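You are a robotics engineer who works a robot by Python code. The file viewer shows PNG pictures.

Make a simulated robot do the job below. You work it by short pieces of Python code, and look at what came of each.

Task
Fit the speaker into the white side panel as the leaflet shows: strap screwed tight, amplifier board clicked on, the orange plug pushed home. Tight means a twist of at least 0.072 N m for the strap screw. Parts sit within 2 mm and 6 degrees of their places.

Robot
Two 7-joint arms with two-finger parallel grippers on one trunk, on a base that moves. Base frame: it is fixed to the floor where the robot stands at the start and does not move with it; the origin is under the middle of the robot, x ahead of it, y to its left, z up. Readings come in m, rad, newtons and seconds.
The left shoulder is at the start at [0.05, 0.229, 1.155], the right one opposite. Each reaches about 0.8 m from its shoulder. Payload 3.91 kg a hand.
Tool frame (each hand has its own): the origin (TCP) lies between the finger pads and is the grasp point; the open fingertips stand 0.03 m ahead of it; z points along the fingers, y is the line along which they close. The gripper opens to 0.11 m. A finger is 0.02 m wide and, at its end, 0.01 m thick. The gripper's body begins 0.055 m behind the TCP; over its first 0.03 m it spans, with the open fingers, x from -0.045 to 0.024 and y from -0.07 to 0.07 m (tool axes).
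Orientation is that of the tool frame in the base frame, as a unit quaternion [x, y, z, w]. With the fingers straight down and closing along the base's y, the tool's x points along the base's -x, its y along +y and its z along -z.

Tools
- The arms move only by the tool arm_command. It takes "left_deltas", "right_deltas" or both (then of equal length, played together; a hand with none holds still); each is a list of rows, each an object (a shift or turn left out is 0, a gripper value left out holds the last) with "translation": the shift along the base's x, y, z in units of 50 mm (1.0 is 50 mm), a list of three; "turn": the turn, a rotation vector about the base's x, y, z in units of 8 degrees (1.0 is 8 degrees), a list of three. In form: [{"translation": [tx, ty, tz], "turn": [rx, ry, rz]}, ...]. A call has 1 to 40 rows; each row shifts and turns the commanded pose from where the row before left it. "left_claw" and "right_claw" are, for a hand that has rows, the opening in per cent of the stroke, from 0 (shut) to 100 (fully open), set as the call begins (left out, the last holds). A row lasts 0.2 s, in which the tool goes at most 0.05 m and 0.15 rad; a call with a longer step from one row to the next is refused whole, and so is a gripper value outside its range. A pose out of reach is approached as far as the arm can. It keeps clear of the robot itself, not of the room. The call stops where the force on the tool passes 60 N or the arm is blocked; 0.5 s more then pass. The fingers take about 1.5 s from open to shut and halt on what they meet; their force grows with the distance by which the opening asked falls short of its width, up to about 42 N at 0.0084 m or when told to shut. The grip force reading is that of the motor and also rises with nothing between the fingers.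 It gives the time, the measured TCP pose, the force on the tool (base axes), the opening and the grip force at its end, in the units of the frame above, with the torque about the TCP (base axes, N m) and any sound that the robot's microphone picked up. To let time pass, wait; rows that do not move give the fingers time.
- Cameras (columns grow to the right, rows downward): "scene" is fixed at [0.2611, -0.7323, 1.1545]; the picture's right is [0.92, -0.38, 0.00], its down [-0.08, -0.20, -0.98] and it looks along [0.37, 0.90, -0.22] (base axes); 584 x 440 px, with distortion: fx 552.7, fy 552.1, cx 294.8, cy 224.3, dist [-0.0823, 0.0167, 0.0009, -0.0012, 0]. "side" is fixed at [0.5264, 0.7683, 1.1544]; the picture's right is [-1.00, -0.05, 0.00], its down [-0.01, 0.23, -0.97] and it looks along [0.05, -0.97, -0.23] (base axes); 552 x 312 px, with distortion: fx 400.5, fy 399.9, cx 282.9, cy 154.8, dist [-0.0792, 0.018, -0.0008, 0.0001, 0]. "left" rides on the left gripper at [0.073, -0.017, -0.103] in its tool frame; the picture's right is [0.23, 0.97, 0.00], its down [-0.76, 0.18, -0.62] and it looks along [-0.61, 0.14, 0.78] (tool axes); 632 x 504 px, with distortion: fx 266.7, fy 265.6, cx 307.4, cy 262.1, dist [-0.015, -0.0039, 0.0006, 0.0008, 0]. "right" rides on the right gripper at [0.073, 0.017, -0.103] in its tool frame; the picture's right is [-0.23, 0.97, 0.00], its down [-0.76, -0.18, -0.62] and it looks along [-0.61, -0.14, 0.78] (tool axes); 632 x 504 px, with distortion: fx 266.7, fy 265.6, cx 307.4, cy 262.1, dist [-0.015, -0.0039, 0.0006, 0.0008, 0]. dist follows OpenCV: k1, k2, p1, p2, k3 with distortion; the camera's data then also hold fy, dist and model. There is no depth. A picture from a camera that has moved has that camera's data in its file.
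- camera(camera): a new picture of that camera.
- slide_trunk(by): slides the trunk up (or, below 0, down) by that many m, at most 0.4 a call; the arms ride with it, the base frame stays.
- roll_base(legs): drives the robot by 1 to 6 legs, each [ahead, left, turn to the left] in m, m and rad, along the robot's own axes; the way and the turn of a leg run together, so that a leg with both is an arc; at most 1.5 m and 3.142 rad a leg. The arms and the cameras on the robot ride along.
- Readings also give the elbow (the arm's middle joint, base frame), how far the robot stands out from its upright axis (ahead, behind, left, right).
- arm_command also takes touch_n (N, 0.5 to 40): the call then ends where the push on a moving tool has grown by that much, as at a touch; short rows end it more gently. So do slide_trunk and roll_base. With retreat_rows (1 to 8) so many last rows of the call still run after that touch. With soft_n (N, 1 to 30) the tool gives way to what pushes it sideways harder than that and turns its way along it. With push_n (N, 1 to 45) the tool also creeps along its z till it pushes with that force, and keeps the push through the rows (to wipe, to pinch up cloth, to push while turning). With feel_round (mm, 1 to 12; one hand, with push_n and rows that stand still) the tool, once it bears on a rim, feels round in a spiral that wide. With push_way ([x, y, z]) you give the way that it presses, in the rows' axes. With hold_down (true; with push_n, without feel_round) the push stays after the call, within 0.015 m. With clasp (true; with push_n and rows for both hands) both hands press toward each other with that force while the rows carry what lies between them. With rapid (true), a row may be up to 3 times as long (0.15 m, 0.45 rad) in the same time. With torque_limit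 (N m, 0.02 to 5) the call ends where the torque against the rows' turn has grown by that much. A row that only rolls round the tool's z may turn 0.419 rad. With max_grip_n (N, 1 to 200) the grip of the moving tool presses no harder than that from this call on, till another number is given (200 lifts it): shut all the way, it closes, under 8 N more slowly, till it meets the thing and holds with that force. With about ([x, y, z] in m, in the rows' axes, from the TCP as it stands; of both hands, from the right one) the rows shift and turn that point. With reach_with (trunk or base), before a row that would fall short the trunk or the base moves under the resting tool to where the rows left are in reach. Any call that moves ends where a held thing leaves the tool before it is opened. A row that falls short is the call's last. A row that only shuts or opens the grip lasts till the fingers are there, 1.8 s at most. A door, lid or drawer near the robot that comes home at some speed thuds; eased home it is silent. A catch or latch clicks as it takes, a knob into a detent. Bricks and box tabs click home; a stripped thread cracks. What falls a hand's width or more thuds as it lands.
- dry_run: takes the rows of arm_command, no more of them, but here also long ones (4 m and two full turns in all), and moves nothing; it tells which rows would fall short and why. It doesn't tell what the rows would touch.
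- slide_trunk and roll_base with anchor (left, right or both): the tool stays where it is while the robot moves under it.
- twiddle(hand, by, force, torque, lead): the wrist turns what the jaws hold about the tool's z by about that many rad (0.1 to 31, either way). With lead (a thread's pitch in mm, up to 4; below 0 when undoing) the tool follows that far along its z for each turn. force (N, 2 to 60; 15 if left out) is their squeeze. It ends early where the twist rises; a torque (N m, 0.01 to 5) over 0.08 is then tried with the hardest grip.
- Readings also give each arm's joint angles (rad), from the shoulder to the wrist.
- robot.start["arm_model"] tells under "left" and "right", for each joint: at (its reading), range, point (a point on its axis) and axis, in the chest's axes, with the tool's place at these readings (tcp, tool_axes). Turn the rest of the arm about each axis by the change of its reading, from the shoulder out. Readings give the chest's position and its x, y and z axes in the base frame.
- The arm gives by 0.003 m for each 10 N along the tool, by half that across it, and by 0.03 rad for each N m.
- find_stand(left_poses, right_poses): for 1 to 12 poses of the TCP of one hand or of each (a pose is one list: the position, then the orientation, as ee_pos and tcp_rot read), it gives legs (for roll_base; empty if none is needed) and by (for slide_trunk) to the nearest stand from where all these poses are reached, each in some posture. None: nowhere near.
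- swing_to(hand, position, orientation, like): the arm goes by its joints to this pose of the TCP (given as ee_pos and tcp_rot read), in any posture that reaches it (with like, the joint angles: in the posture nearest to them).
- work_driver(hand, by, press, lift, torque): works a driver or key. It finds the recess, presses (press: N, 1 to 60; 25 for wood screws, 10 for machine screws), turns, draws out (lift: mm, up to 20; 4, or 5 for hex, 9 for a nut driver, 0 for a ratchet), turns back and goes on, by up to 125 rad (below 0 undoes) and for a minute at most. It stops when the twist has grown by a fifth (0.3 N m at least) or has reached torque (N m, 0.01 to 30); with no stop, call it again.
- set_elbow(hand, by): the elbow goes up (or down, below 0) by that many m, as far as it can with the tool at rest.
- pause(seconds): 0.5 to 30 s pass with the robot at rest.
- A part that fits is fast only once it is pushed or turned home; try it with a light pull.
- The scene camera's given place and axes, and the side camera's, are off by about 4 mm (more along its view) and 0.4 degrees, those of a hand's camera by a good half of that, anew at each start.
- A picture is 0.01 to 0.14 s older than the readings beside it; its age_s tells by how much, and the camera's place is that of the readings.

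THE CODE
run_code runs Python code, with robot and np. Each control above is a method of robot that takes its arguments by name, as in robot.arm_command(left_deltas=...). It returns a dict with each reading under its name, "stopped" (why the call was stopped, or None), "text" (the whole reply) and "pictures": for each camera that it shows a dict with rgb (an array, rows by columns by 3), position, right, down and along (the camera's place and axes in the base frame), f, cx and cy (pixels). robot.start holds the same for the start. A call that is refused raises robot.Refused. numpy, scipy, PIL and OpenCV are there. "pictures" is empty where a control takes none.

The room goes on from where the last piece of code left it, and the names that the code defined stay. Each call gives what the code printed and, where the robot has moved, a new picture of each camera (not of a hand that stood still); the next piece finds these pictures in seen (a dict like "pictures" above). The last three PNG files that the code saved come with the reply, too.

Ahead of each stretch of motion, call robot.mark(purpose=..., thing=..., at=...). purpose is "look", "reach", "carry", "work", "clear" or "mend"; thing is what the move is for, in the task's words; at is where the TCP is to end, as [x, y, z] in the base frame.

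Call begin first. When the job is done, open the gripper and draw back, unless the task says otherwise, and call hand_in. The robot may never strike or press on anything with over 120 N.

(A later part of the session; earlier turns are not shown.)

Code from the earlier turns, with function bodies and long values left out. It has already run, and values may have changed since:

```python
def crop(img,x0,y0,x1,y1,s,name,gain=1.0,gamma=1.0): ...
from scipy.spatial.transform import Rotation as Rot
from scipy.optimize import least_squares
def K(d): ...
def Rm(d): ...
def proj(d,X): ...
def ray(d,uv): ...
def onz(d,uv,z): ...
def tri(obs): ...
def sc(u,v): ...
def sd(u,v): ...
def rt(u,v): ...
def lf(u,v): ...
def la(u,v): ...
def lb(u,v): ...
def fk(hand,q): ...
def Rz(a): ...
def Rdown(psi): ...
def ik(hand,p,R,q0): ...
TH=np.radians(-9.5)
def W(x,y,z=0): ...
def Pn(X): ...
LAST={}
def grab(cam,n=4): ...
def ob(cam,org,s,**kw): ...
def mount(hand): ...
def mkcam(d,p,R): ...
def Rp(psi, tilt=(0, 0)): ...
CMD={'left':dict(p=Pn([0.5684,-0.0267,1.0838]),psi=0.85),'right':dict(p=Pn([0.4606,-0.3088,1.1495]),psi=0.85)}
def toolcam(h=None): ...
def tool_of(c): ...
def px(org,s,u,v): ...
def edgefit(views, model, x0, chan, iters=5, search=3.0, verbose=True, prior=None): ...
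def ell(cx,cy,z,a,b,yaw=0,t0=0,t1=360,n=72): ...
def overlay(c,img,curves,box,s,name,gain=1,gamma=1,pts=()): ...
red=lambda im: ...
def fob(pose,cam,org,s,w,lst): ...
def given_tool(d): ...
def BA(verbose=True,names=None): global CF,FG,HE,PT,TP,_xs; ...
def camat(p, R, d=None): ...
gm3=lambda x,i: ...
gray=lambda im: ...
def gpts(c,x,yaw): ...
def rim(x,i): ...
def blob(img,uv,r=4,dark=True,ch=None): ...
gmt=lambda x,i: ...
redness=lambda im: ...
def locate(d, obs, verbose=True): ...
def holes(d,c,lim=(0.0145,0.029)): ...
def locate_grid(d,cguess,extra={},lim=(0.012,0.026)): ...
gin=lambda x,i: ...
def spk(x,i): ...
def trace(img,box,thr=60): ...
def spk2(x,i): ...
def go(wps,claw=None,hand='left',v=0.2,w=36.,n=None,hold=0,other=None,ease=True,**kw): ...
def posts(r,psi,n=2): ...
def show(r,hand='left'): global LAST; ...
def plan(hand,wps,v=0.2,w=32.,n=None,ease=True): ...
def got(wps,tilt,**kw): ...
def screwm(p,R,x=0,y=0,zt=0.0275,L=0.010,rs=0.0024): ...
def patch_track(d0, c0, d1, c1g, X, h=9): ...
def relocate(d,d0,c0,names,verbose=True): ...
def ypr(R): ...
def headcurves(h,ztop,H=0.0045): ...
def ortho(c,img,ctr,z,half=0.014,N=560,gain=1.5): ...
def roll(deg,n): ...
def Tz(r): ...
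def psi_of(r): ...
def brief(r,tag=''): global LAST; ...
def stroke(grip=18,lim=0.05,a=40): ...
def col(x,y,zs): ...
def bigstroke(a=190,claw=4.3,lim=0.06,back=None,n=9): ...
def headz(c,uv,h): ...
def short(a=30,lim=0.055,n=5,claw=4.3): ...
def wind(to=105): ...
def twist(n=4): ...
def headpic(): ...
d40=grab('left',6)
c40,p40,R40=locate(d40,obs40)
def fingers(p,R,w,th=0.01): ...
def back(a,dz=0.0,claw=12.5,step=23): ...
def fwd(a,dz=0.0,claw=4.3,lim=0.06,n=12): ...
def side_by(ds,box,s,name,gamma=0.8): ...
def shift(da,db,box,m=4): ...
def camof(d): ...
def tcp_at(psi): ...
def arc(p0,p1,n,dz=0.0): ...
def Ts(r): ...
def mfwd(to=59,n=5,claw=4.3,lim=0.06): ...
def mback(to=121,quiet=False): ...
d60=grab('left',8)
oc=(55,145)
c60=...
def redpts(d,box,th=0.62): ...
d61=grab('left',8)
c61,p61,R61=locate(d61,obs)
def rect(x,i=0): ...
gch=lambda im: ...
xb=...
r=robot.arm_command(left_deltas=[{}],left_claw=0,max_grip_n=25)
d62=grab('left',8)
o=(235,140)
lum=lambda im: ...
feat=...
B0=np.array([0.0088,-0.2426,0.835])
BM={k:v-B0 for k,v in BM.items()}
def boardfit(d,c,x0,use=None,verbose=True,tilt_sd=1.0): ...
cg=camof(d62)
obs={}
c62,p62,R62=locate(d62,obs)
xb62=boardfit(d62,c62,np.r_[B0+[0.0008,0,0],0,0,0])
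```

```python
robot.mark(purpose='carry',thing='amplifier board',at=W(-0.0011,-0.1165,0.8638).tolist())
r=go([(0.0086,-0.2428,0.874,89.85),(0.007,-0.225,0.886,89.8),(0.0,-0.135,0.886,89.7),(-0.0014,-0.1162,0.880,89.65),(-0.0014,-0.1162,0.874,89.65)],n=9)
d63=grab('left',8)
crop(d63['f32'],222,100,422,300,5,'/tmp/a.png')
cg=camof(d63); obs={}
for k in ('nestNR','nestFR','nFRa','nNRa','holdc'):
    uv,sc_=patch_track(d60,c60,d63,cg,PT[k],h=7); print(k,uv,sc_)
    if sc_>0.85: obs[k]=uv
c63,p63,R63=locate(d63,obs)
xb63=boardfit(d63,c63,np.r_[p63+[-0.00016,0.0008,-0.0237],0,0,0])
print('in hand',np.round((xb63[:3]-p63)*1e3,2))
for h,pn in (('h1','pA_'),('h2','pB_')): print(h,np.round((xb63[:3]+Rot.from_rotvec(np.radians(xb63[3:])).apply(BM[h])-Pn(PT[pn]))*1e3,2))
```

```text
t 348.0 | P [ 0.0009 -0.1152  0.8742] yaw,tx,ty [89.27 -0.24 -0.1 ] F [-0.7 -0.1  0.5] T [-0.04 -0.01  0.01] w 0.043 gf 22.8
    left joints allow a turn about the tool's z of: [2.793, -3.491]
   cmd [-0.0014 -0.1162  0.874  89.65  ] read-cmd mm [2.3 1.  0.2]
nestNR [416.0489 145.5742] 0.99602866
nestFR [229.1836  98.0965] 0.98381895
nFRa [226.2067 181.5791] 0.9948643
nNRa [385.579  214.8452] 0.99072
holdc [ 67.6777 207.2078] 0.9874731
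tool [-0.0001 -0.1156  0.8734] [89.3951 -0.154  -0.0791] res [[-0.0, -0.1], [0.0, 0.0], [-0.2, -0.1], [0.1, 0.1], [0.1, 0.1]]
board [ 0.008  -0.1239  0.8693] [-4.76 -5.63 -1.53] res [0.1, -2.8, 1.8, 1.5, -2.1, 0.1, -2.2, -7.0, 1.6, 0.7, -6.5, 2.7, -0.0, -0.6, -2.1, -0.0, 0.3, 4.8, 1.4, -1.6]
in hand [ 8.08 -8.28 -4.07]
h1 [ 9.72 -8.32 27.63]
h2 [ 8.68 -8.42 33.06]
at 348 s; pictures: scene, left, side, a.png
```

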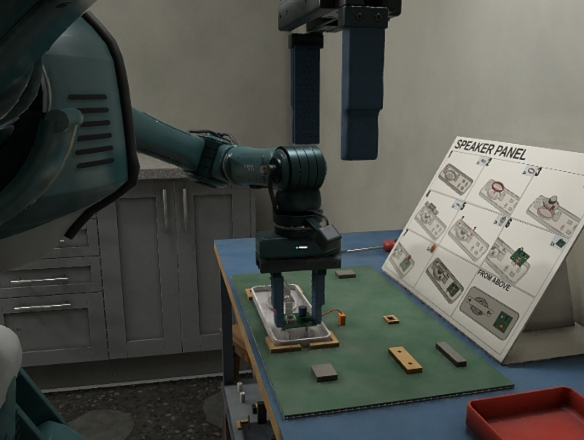

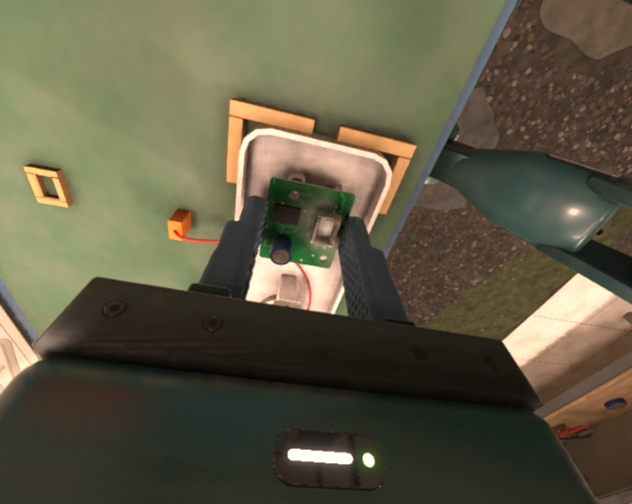

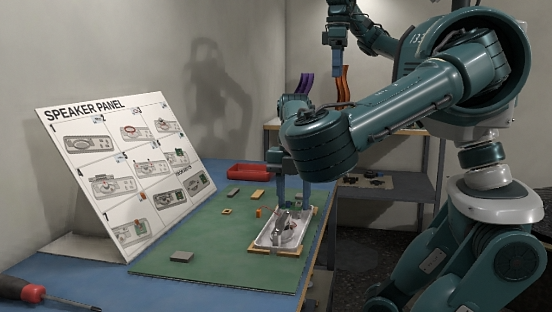

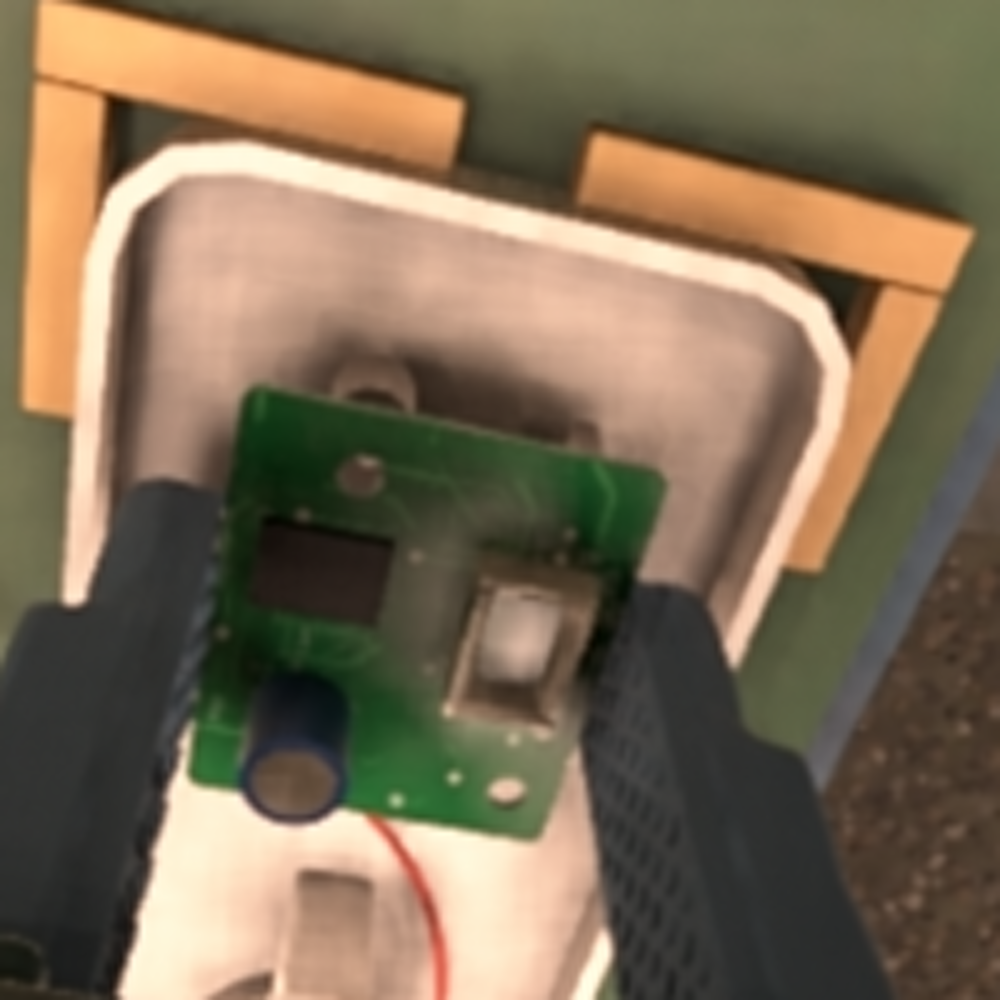

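```python
for nm,b in dict(chip=(272,203,303,228),dots=(296,250,318,265),cap=(266,236,296,266)).items(): print(nm,shift(d62,d63,b))
Rrel=R62.T@Rz(TH)@Rot.from_rotvec(np.radians(xb62[3:])).as_matrix(); prel=R62.T@(W(*xb62[:3])-W(*p62))
def board_from_tool(p,R):
    return np.r_[Pn(W(*p)+R@prel),np.degrees(Rot.from_matrix(Rz(TH).T@R@Rrel.reshape(3,3)).as_rotvec())]
def boardfit2(d,c,x0,ks=('d1','d2','d3','d4','d5','d6','d7'),tilt_sd=0.7):
    x=np.array(x0,float); mk=lambda x,k: W(*(x[:3]+Rot.from_rotvec(np.radians(x[3:])).apply(BM[k])))
    for it in range(2):
        uv={k:blob(d['f32'],proj(c,mk(x,k))[0],r=2.6,dark=False,ch=lum) for k in ks}
        f=lambda x: np.r_[np.ravel([proj(c,mk(x,k))[0]-uv[k] for k in uv])/0.2,(x[3:5]-x0[3:5])/tilt_sd,(x[2]-x0[2])/0.0005]
        s=least_squares(f,x,loss='cauchy',x_scale=[1e-3]*3+[1]*3); x=s.x
    print('board',np.round(x[:3],4),np.round(x[3:],2),'res',np.round(s.fun[:-3]*0.2,1).tolist()); return x
x0=board_from_tool(p63,R63); print(np.round(x0,4))
xb63=boardfit2(d63,c63,x0)
PA=np.array([-0.0169,-0.0976,0.8385]); PB=np.array([0.0080,-0.1341,0.8385])
for x in (x0,xb63):
  for h,pn in (('h1',PA),('h2',PB)): print(h,np.round((x[:3]+Rot.from_rotvec(np.radians(x[3:])).apply(BM[h])-pn)*1e3,2))
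hs=[ell(*(x0[:3]+Rot.from_rotvec(np.radians(x0[3:])).apply(BM[h])),.002,.002,n=12) for h in('h1','h2')]
overlay(c63,d63['f32'],hs+[ell(*PB,.004,.004,n=20),ell(PB[0],PB[1],0.828,.004,.004,n=20),ell(PB[0],PB[1],0.8446,.0008,.0008,n=6)],(260,160,360,275),9,'/tmp/a.png',gamma=0.8)
```

```text
chip [0.   0.12 0.97]
dots [-0.5  -4.    0.46]
cap [ 4.   -3.88  0.62]
[-0.0003 -0.1148  0.8497 -0.0785 -0.3989 -0.0868]
board [-0.0002 -0.1147  0.8495] [-0.1  -0.67 -0.35] res [-0.1, -0.1, 0.0, 0.2, 0.1, -0.0, -0.2, 0.0, 0.0, 0.0, 0.0, -0.0, 0.1, -0.0]
h1 [ 1.    0.73 10.9 ]
h2 [ 1.01  0.92 11.13]
h1 [ 1.14  0.94 10.58]
h2 [ 0.98  1.01 10.93]
at 348 s; pictures: a.png
```

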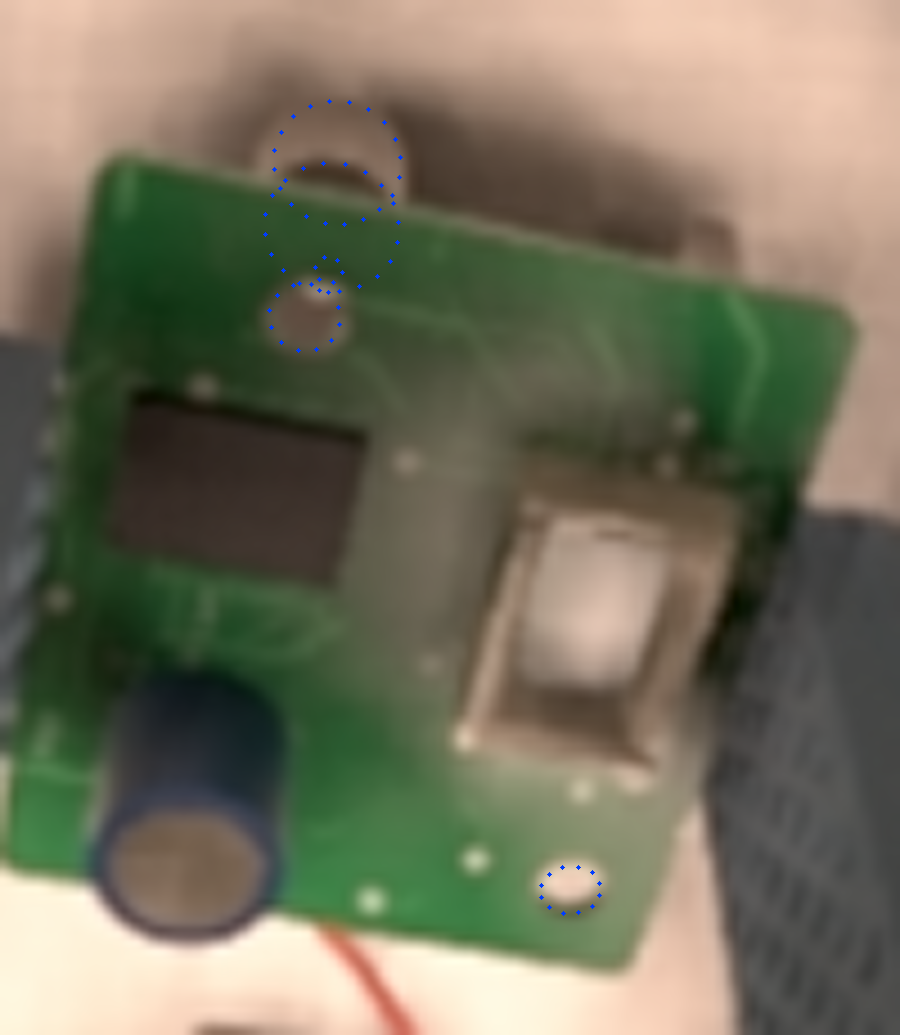

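```python
r=go([(-0.0025,-0.1171,0.8715,89.8),(-0.0025,-0.1171,0.8635,89.8)],n=7,ease=False,touch_n=4)
def look_board(tag='a'):
    d=grab('left',8); cg=camof(d); obs={}
    for k in ('nestNR','nestFR','nFRa','nNRa','holdc'):
        uv,sc_=patch_track(d63,c63,d,cg,PT[k],h=7)
        if sc_>0.85: obs[k]=uv
    c,p,R=locate(d,obs); x0=board_from_tool(p,R); print('from tool',np.round(x0,4))
    x=boardfit2(d,c,x0)
    for h,pn in (('h1',PA),('h2',PB)): print(h,np.round((x[:3]+Rot.from_rotvec(np.radians(x[3:])).apply(BM[h])-pn)*1e3,2))
    crop(d['f32'],255,160,365,280,9,f'/tmp/{tag}.png',gamma=0.8)
    return d,c,p,R,x
d64,c64,p64,R64,xb64=look_board()
```

```text
t 349.6 | P [-0.0019 -0.116   0.8643] yaw,tx,ty [89.27 -0.15 -0.17] F [-0.7  1.2  3.8] T [0.04 0.02 0.03] w 0.043 gf 23.6
    left joints allow a turn about the tool's z of: [2.793, -3.491] / heard: snap
   cmd [-0.0025 -0.1171  0.8635 89.8   ] read-cmd mm [0.6 1.1 0.8]
tool [-0.0015 -0.1169  0.8647] [89.3716 -0.0606 -0.1347] res [[0.0, -0.0], [0.1, -0.0], [0.2, 0.1], [-0.2, -0.1], [-0.2, 0.0]]
from tool [-0.0017 -0.1161  0.8411  0.015  -0.4544 -0.1105]
board [-0.0016 -0.1159  0.8408] [-0.01 -0.68 -0.4 ] res [-0.1, -0.1, 0.0, 0.2, 0.0, -0.0, -0.3, -0.0, 0.0, 0.0, -0.0, -0.0, 0.1, -0.0]
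h1 [-0.23 -0.26  1.9 ]
h2 [-0.42 -0.21  2.2 ]
at 350 s; pictures: scene, left, side, a.png
```

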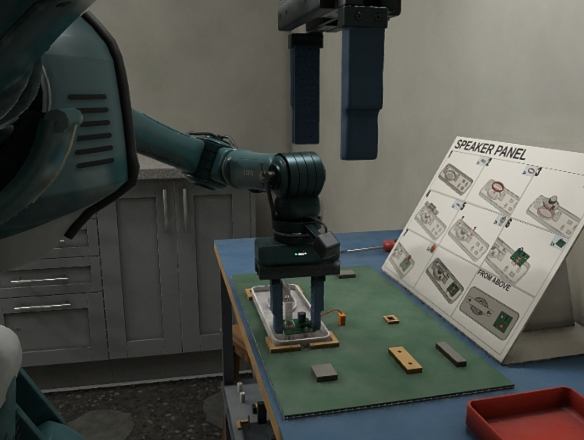

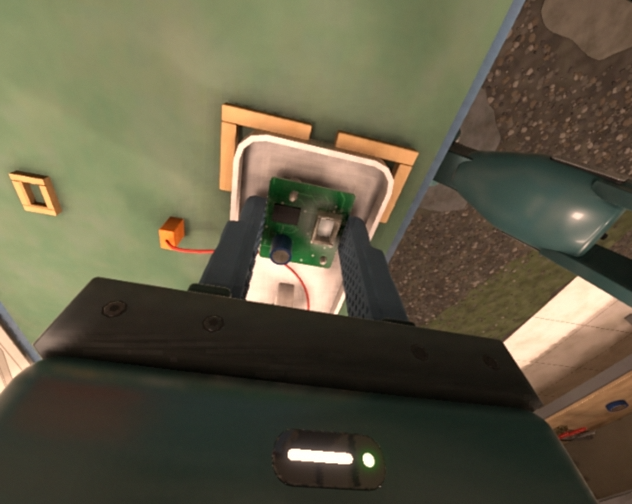

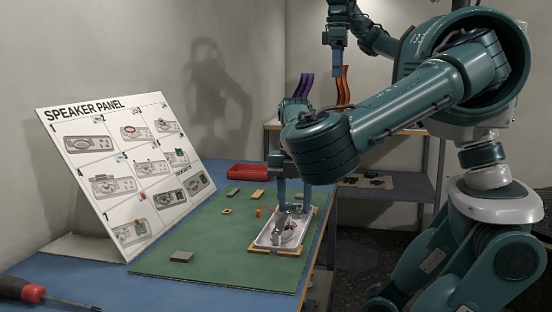

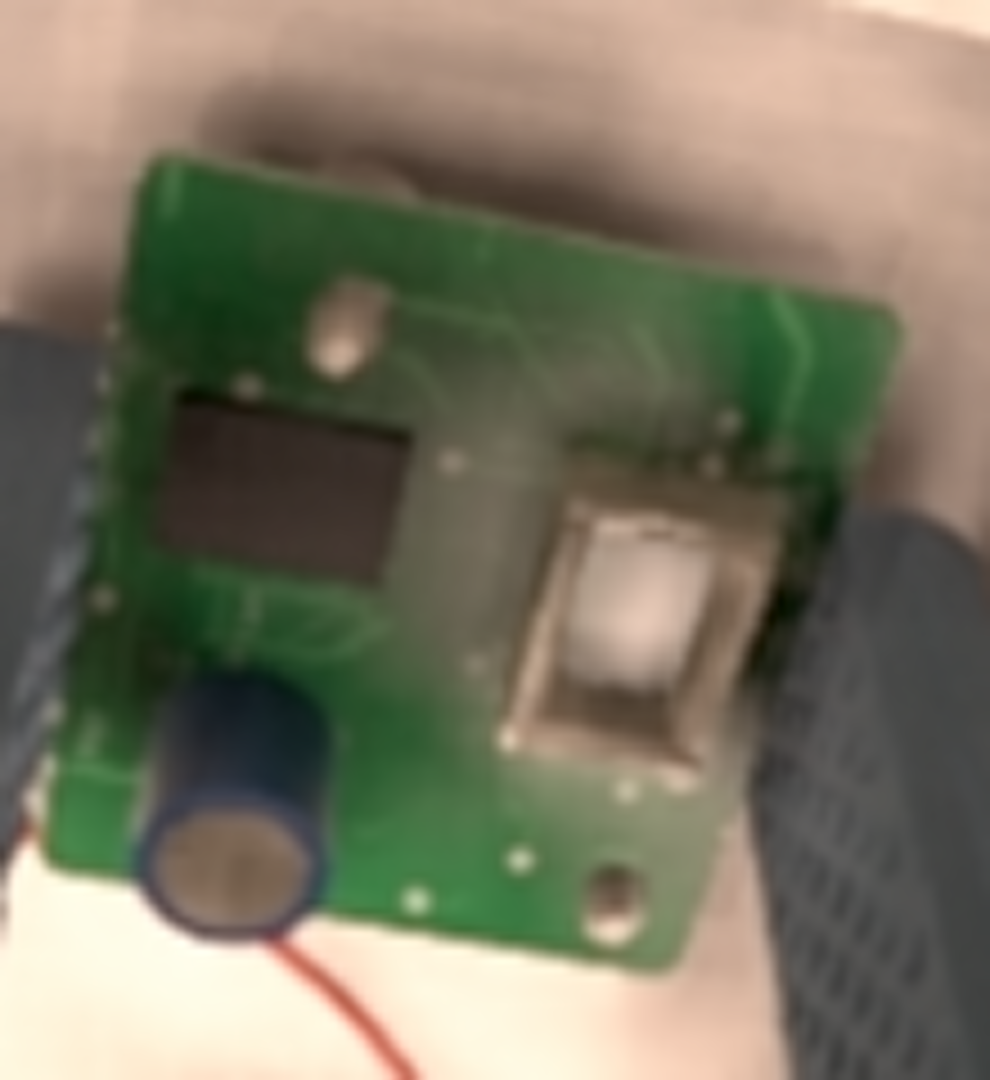

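```python
robot.mark(purpose='work',thing='amplifier board',at=W(-0.0014,-0.1167,0.864).tolist())
r=go([(-0.0023,-0.1169,0.8607,89.9)],n=4,ease=False,hold=2)
print(r.get('left_mean force'))
d65,c65,p65,R65,xb65=look_board()
```

```text
t 350.9 | P [-0.0001 -0.1157  0.8648] yaw,tx,ty [89.36 -0.26  0.22] F [ 0.1  4.4 10.4] T [ 0.02  0.25 -0.02] w 0.043 gf 23.7
    left joints allow a turn about the tool's z of: [2.793, -3.491]
   cmd [-0.0023 -0.1169  0.8607 89.9   ] read-cmd mm [2.2 1.2 4.1]
[0.82, 4.24, 9.76]
tool [-0.0012 -0.1165  0.864 ] [89.4064 -0.2021  0.1722] res [[0.0, -0.1], [0.0, 0.0], [0.2, 0.1], [-0.1, -0.1], [-0.1, 0.1]]
from tool [-0.0014 -0.1157  0.8404 -0.1268 -0.1476 -0.0751]
board [-0.0014 -0.1156  0.8401] [-0.16 -0.36 -0.37] res [-0.1, -0.1, 0.0, 0.2, 0.1, -0.0, -0.3, 0.0, 0.0, 0.0, 0.0, -0.0, 0.1, -0.0]
h1 [0.   0.08 1.25]
h2 [-0.17  0.14  1.5 ]
at 351 s; pictures: scene, side, a.png
```

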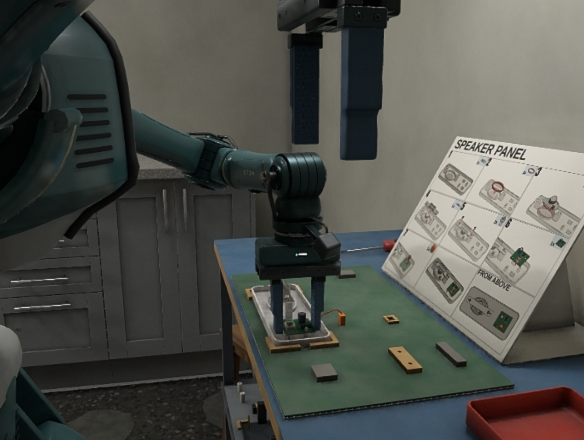

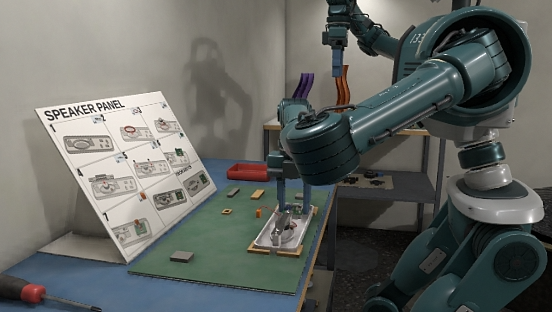

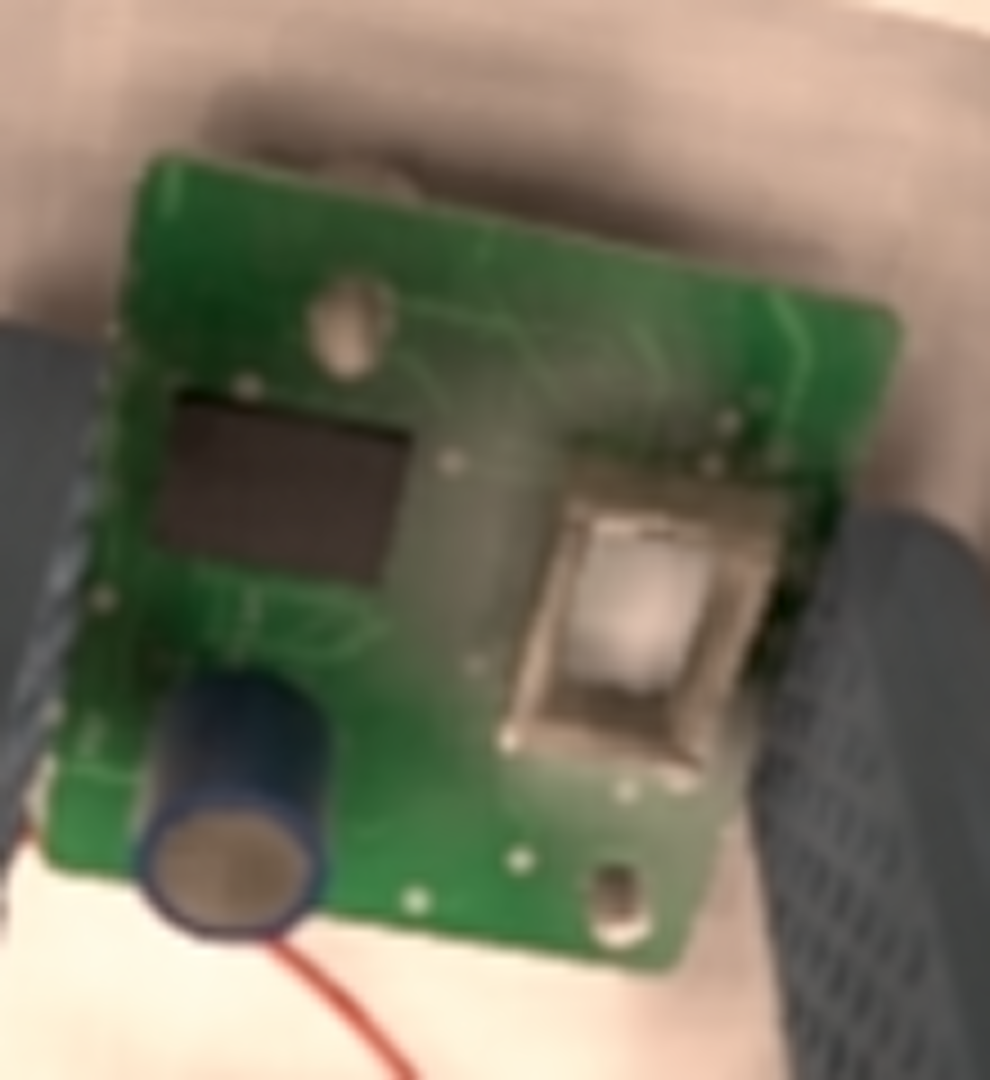

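```python
r=go([(-0.0021,-0.1166,0.8663,89.9)],n=4,ease=False,hold=2)
print(r.get('left_mean force'))
d66,c66,p66,R66,xb66=look_board()
for nm,b in dict(rim_far=(228,128,262,165),rim_near=(372,155,398,200),nestFR=(216,98,240,122),nestNR=(398,142,424,168),pinB=(286,188,302,205),pinA=(315,253,331,268)).items(): print(nm,shift(d64,d66,b),shift(d65,d66,b))
side_by([d65,d66],(215,95,425,300),3,'/tmp/b.png')
```

```text
t 352.2 | P [-0.0003 -0.1157  0.8652] yaw,tx,ty [89.36 -0.09  0.07] F [ 1.1 -0.  -2.6] T [-0.06  0.03  0.02] w 0.043 gf 23.4
    left joints allow a turn about the tool's z of: [2.793, -3.491]
   cmd [-0.0021 -0.1166  0.8663 89.9   ] read-cmd mm [ 1.8  0.9 -1.1]
[0.23, 0.31, -1.78]
tool [-0.0014 -0.1165  0.8644] [89.4085 -0.1714 -0.1095] res [[0.1, -0.1], [0.1, 0.1], [0.2, 0.1], [-0.3, -0.1], [-0.1, -0.0]]
from tool [-0.0016 -0.1157  0.8407 -0.0958 -0.4293 -0.0734]
board [-0.0015 -0.1156  0.8404] [-0.11 -0.68 -0.37] res [-0.1, -0.1, 0.0, 0.1, 0.0, -0.0, -0.3, 0.0, 0.0, 0.0, 0.0, -0.0, 0.1, -0.0]
h1 [-0.13  0.11  1.49]
h2 [-0.3   0.17  1.85]
rim_far [ 0.12 -0.25  0.99] [0.   0.   0.99]
rim_near [ 0.88 -0.5   0.99] [-0.12 -0.25  1.  ]
nestFR [ 0.12 -0.75  1.  ] [ 0.12 -0.25  1.  ]
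nestNR [ 0.75 -0.38  1.  ] [-0.25 -0.12  1.  ]
pinB [ 0.5  -0.38  0.95] [-0.12 -0.25  1.  ]
pinA [0.75 0.25 0.98] [0. 0. 1.]
at 352 s; pictures: scene, side, a.png, b.png
```

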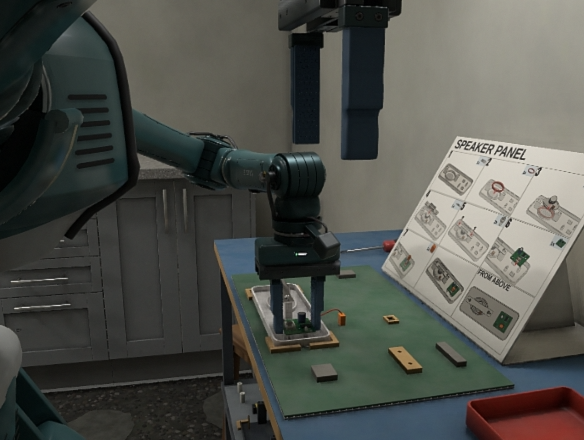

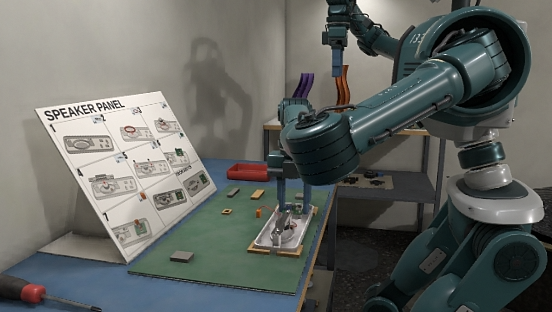

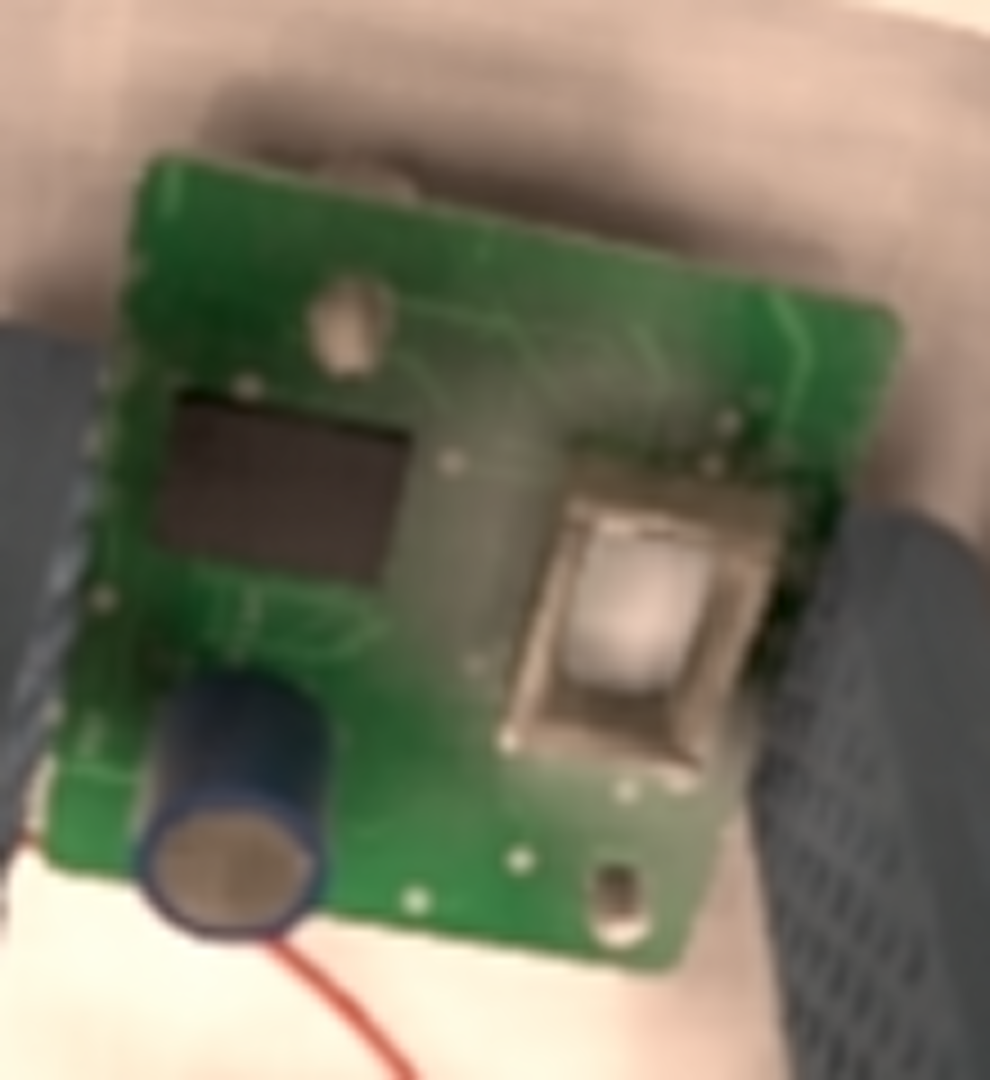

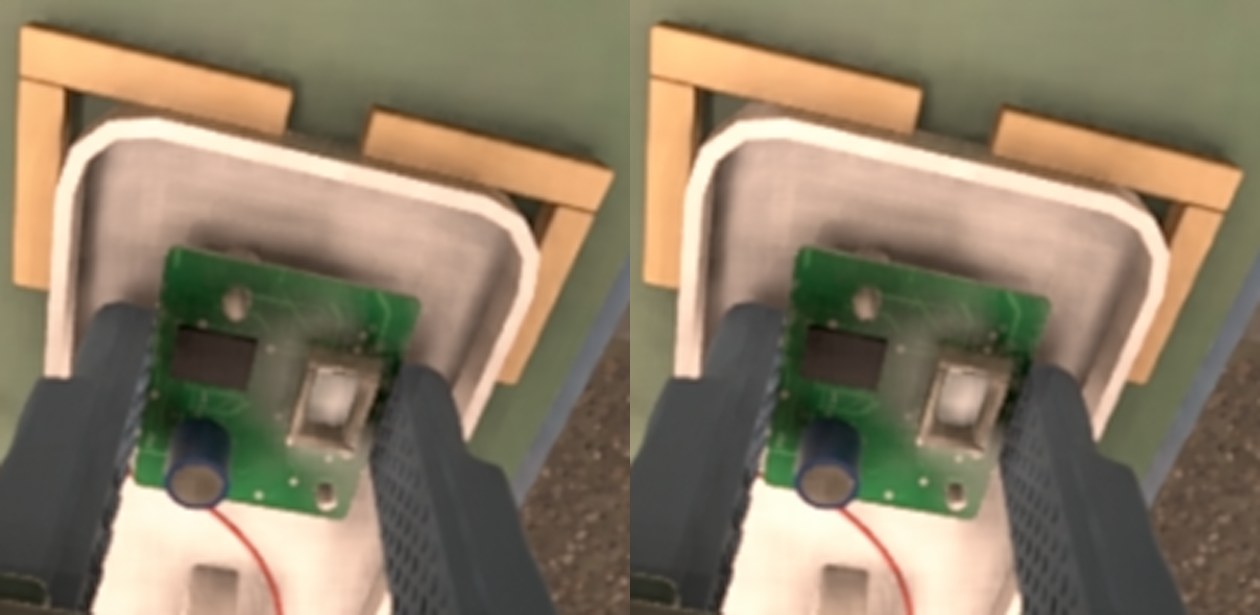

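```python
for zt,zb in ((0.8413,0.8245),(0.8413,0.825),(0.8413,0.826)):
    print(zb,np.round(Pn(onz(c60,px(oc,7,1005,370),zb))-Pn(onz(c60,px(oc,7,948,433),zt)),4),np.round(Pn(onz(c60,px(oc,7,1079,385),zb))-Pn(onz(c60,px(oc,7,1038,448),zt)),4))
robot.mark(purpose='clear',thing='amplifier board',at=W(-0.0018,-0.1166,0.886).tolist())
r=robot.arm_command(left_deltas=[{'translation':[0,0,-0.0012/0.05]},{},{},{'translation':[0,0,0.008/0.05]},{'translation':[0,0,0.014/0.05]}],left_claw=43.5); show(r)
CMD['left']['p'][2]+=0.0208
d67=grab('left',8)
robot.mark(purpose='reach',thing='orange plug',at=W(0.0729,-0.0923,0.864).tolist())
r=go([(0.006,-0.116,0.900,80),(0.060,-0.097,0.900,12),(0.0729,-0.0923,0.890,0),(0.0729,-0.0923,0.880,0)],claw=22)
d68=grab('left',8)
crop(d67['f32'],222,100,422,300,5,'/tmp/a.png')
crop(d68['f32'],260,165,350,265,10,'/tmp/b.png')
print(r['left_elbow'])
```

```text
0.8245 [-0.0002  0.0013 -0.0168] [ 0.0007  0.0016 -0.0168]
0.825 [-0.0004  0.001  -0.0163] [ 0.0006  0.0014 -0.0163]
0.826 [-0.0007  0.0005 -0.0153] [ 0.0003  0.0008 -0.0153]
t 353.7 | P [-0.0011 -0.1169  0.886 ] yaw,tx,ty [89.36 -0.16 -0.01] F [ 0.2  1.2 -0.9] T [0.02 0.02 0.  ] w 0.048 gf 0.1
    left joints allow a turn about the tool's z of: [2.793, -3.316]
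t 357.2 | P [ 0.0737 -0.0923  0.8796] yaw,tx,ty [-0.26 -0.25  0.21] F [-0.   0.3 -0.8] T [-0.02  0.01  0.02] w 0.0249 gf 0.1
    left joints allow a turn about the tool's z of: [0.873, -5.236]
   cmd [ 0.0729 -0.0923  0.88    0.    ] read-cmd mm [ 0.8  0.  -0.4]
[0.5135, 0.2327, 1.079]
at 357 s; pictures: scene, left, side, a.png, b.png
```

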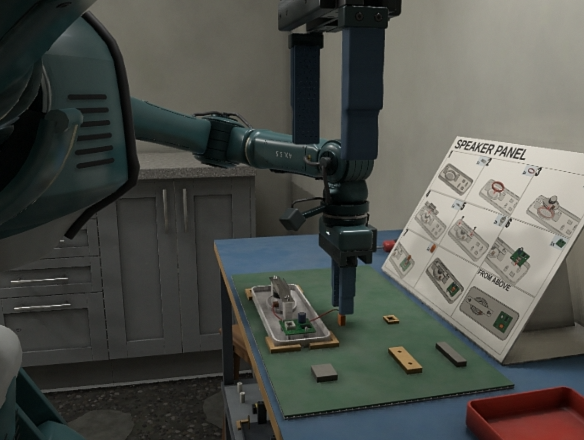

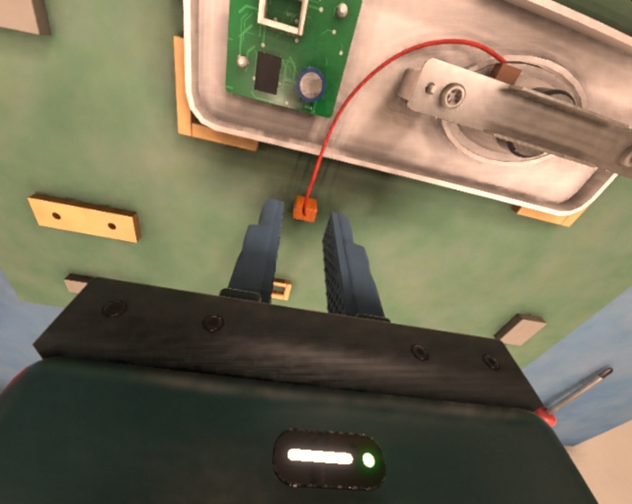

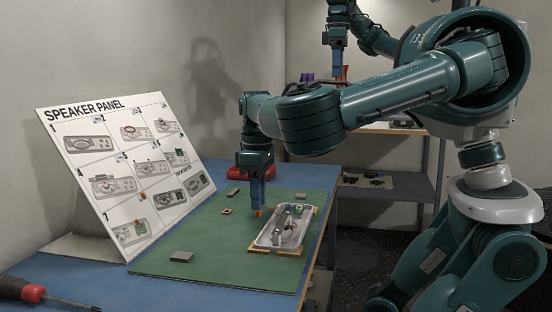

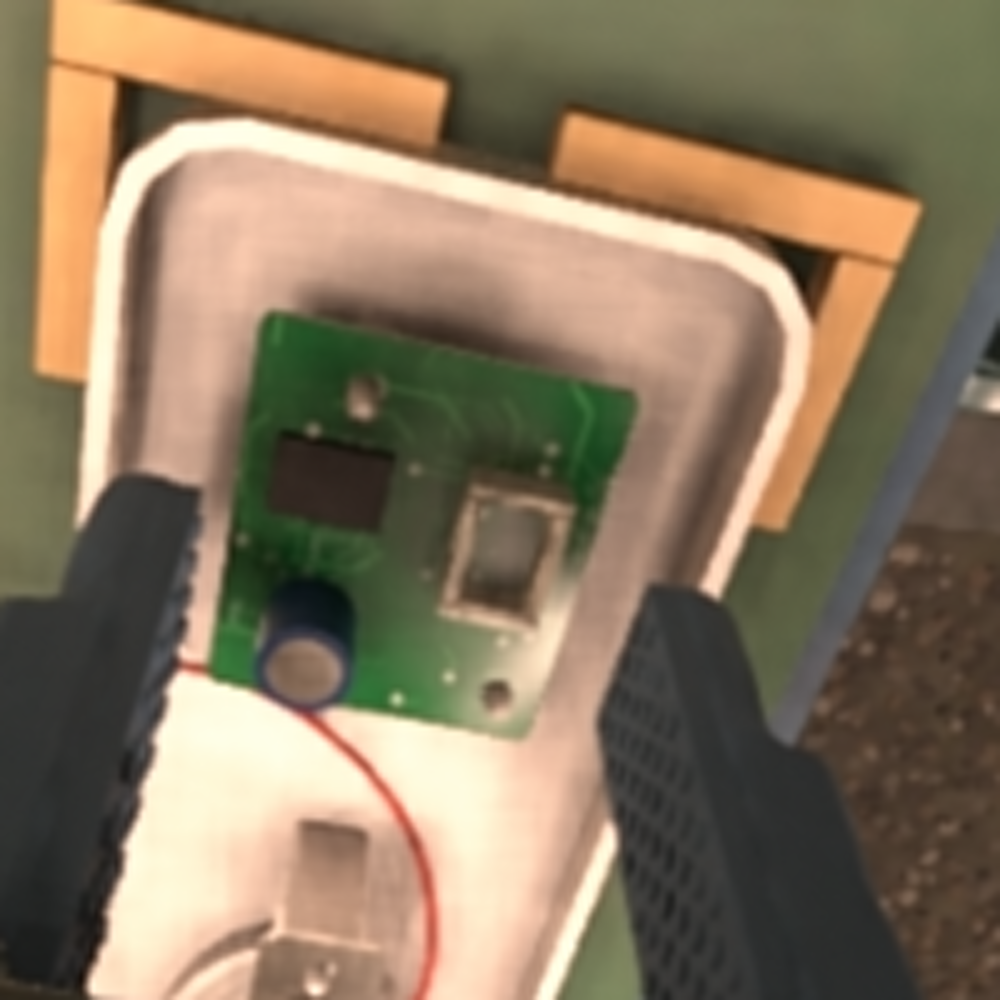

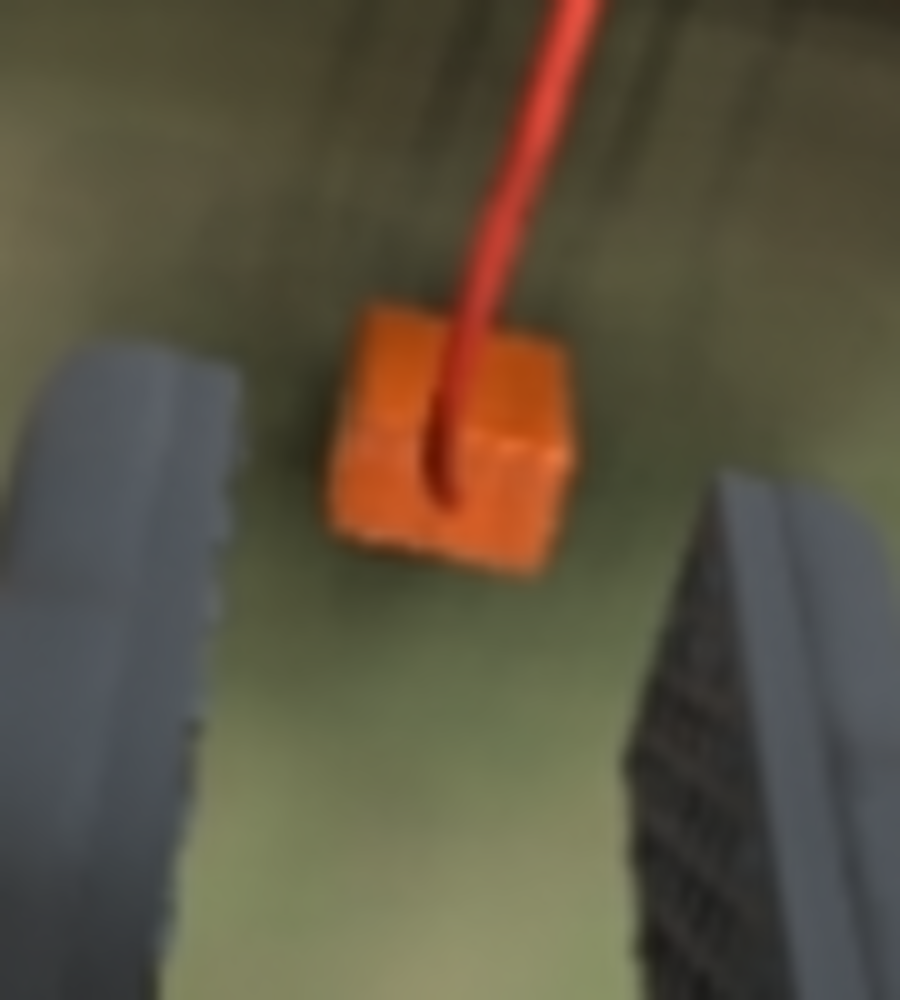

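```python
crop(d68['f32'],160,0,380,165,5,'/tmp/a.png')
crop(d68['f32'],20,180,160,255,8,'/tmp/b.png')
cg=camof(d67); obs={}
for k in ('nestNR','nestFR','nFRa','nNRa','holdc'):
    uv,sc_=patch_track(d63,c63,d67,cg,PT[k],h=7)
    if sc_>0.85: obs[k]=uv
c67,p67,R67=locate(d67,obs)
xb67=boardfit2(d67,c67,np.r_[-0.0013,-0.1157,0.8402,0,0,-0.2])
cg=camof(d68)
for k in ('nestFR','nFRa','nFLb','nestFL','pAt','pBt','rkNL','rkNR','rkFL','rkFR'): print(k,np.round(proj(cg,PT[k])[0],1))
crop(d68['f32'],500,180,600,240,10,'/tmp/c.png')
```

```text
tool [-0.0015 -0.1164  0.8859] [89.4452 -0.2786 -0.0921] res [[0.0, 0.1], [0.1, 0.0], [0.0, 0.0], [-0.0, -0.2], [-0.1, 0.0]]
board [-0.0012 -0.1158  0.8403] [-0.49  0.19 -0.24] res [0.1, -0.1, 0.0, 0.1, 3.2, 0.5, 0.1, -0.1, -0.1, 0.2, -0.1, -0.1, -0.1, -0.1]
nestFR [177.9 132.7]
nFRa [256.1 150.5]
nFLb [515.  211.6]
nestFL [567.2 226. ]
pAt [342.9   8. ]
pBt [241.2  60.9]
rkNL [132.4 215.7]
rkNR [ 26.6 196. ]
rkFL [137.1 241.4]
rkFR [ 38.  224.3]
at 357 s; pictures: a.png, b.png, c.png
```

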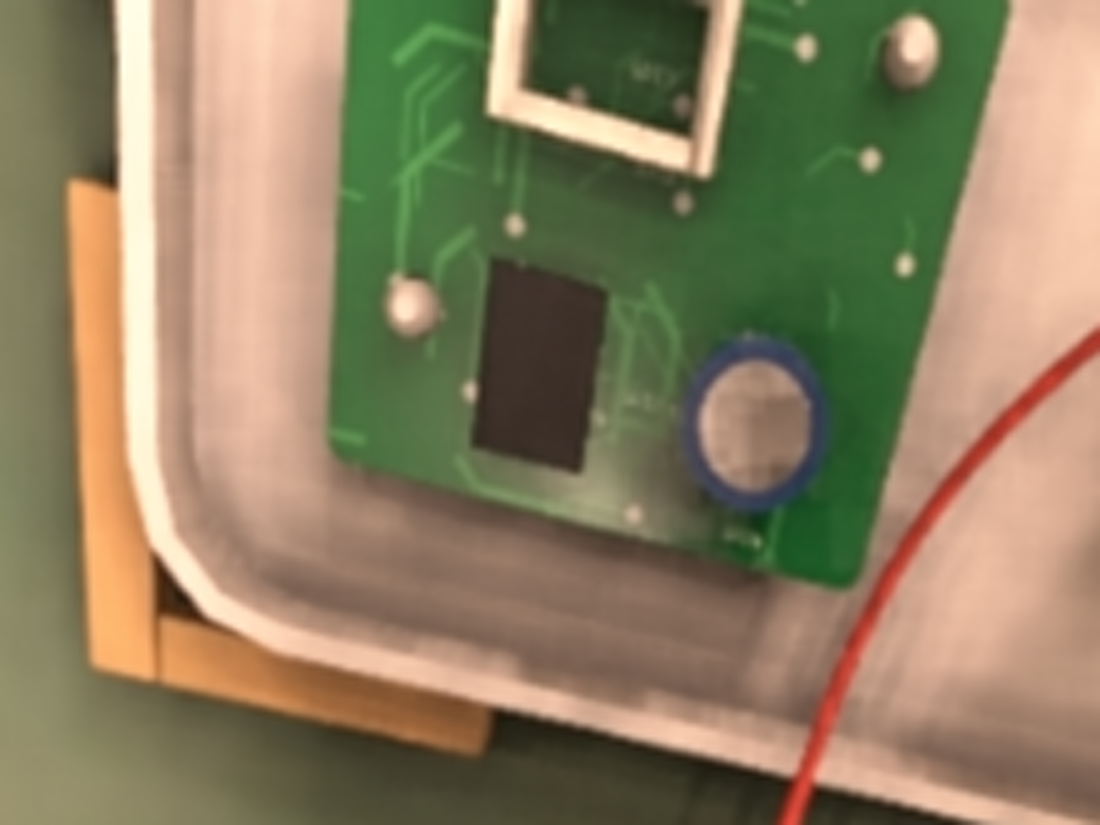

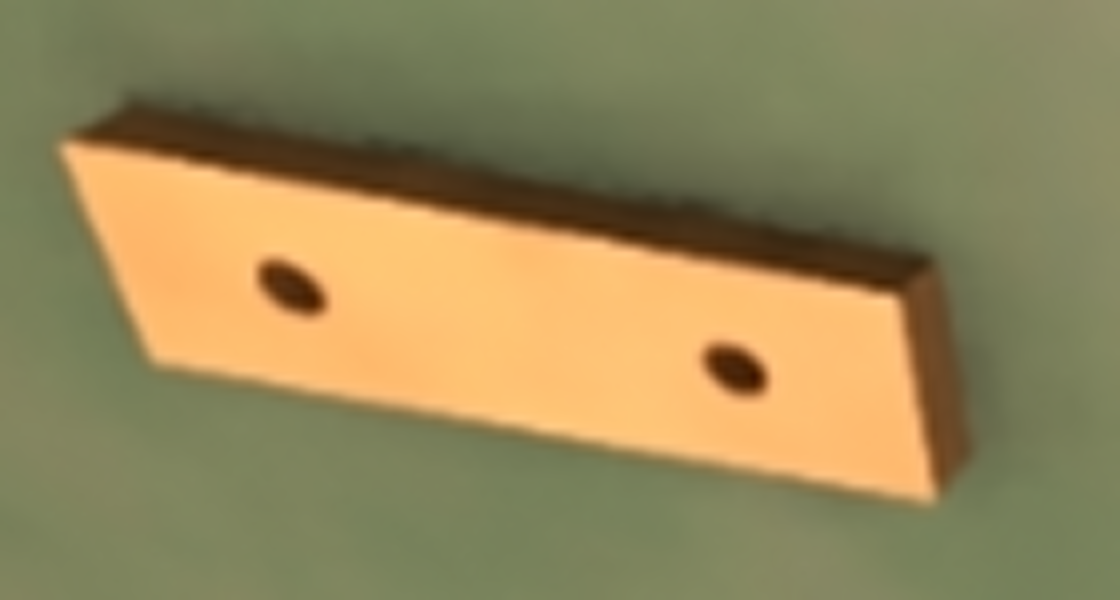

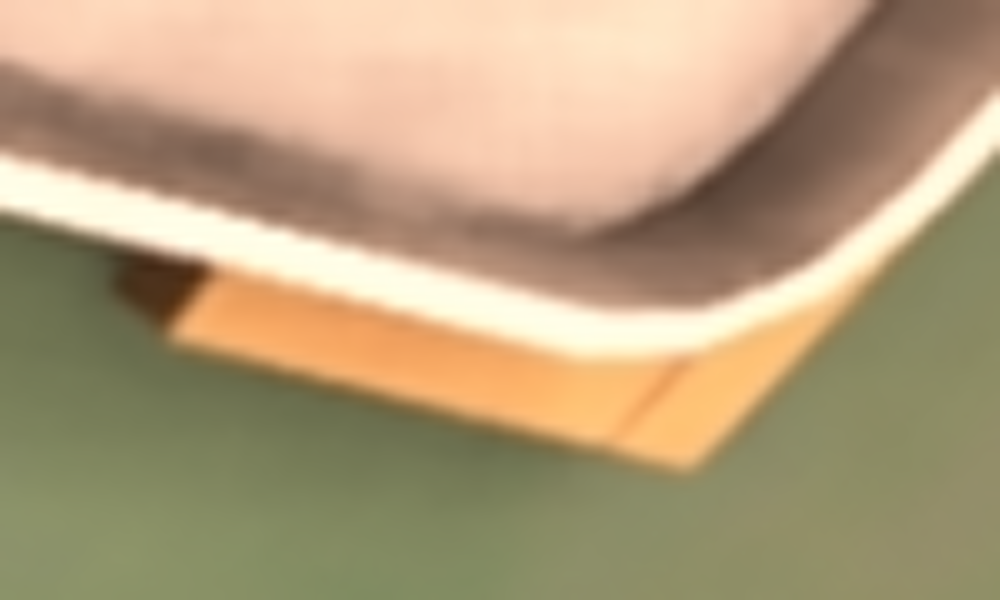

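```python
XB=np.r_[-0.0013,-0.1157,0.8402,0,0,-0.27]
bw=lambda v: XB[:3]+Rot.from_rotvec(np.radians(XB[3:])).apply(v)
for k in BM: PT['b_'+k]=W(*bw(BM[k]))
oa=(160,0)
obs={'nestFR':px(oa,5,92,668),'nFRa':px(oa,5,481,756),'rkNR':px((20,180),8,57,141),'rkFR':px((20,180),8,148,361),'rkNL':px((20,180),8,902,294),'rkFL':px((20,180),8,938,506),'nestFL':px((500,180),10,697,473)}
for k,uv in dict(d2=(515,224),d4=(683,203),d5=(870,159),d6=(905,264),d3=(633,513)).items(): obs['b_'+k]=blob(d68['f32'],px(oa,5,*uv),r=3.5,dark=False,ch=lum)
obs['b_cap']=px(oa,5,755,424)
c68,p68,R68=locate(d68,obs); print(list(obs))
for z in (0.845,0.846,0.847): print(z,'sock far outer',[np.round(Pn(onz(c68,px(oa,5,*uv),z))[:2],4).tolist() for uv in ((487,115),(712,180))],'inner',[np.round(Pn(onz(c68,px(oa,5,*uv),z))[:2],4).tolist() for uv in ((521,90),(694,140))])
def boxm(cx,cy,zt,a,b,H,yaw,cam,Rb=None,skip=()):
    # visible edges of a box (top centre, half sizes, height) for a camera
    R=Rz(yaw) if Rb is None else Rb; C=np.array([cx,cy,zt]); e=R.T@(Pn(cam['position'])-C)
    V=lambda sx,sy,t: C+R@np.array([sx*a,sy*b,-H*t]); vis={'+x':e[0]>a,'-x':e[0]<-a,'+y':e[1]>b,'-y':e[1]<-b}; E=[]
    for nm,p,q in (('+x',(1,-1),(1,1)),('-x',(-1,-1),(-1,1)),('+y',(-1,1),(1,1)),('-y',(-1,-1),(1,-1))):
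        E.append(('t'+nm,V(*p,0),V(*q,0)))
        if vis[nm]: E.append(('b'+nm,V(*p,1),V(*q,1)))
    for sx in(1,-1):
        for sy in (1,-1):
            fx='+x' if sx>0 else '-x'; fy='+y' if sy>0 else '-y'
            if vis[fx] or vis[fy]: E.append(('v'+fx+fy,V(sx,sy,0),V(sx,sy,1)))
    out=[]
    for nm,p,q in E:
        if nm in skip: continue
        t=np.linspace(.15,.85,9)[:,None]; out.append((p*(1-t)+q*t,np.tile((q-p)/np.linalg.norm(q-p),(9,1)),0))
    return out
VW=[(c60,d60),(c63,d63),(c66,d66),(c67,d67),(c68,d68)]
xp=edgefit([(c,d['f32']) for c,d in VW],lambda x,i: boxm(*x,VW[i][0]),[0.0729,-0.0923,0.8413,0.0042,0.0067,0.016,0],lambda im: im[...,0]*1.0,search=2.0)
for i,nm in ((4,'a'),(1,'b')):
    c,d=VW[i]; uv=proj(c,W(xp[0],xp[1],0.834))[0].astype(int); overlay(c,d['f32'],boxm(*xp,c),(uv[0]-22,uv[1]-22,uv[0]+22,uv[1]+22),20,f'/tmp/{nm}.png')
```

```text
tool [ 0.074  -0.0922  0.8783] [-0.1936 -0.3878  0.39  ] res [[-0.5, 0.2], [-0.0, 0.4], [0.1, -0.4], [0.1, 0.3], [-0.0, 0.2], [0.1, -0.6], [-0.5, -0.0], [-0.2, -0.6], [-0.0, 0.0], [0.1, -0.5], [0.0, -0.1], [0.0, 0.2], [0.9, 0.5]]
['nestFR', 'nFRa', 'rkNR', 'rkFR', 'rkNL', 'rkFL', 'nestFL', 'b_d2', 'b_d4', 'b_d5', 'b_d6', 'b_d3', 'b_cap']
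0.845 sock far outer [[-0.0058, -0.1287], [-0.0058, -0.1109]] inner [[-0.0079, -0.1263], [-0.0079, -0.1128]]
0.846 sock far outer [[-0.0058, -0.1285], [-0.0058, -0.1109]] inner [[-0.0078, -0.1262], [-0.0078, -0.1128]]
0.847 sock far outer [[-0.0057, -0.1284], [-0.0057, -0.1109]] inner [[-0.0078, -0.126], [-0.0078, -0.1127]]
fit [ 73.0474 -92.3657 841.2876   4.0558   6.605   14.9854 -13.0128] n 391 mad 0.202
at 357 s; pictures: a.png, b.png
```

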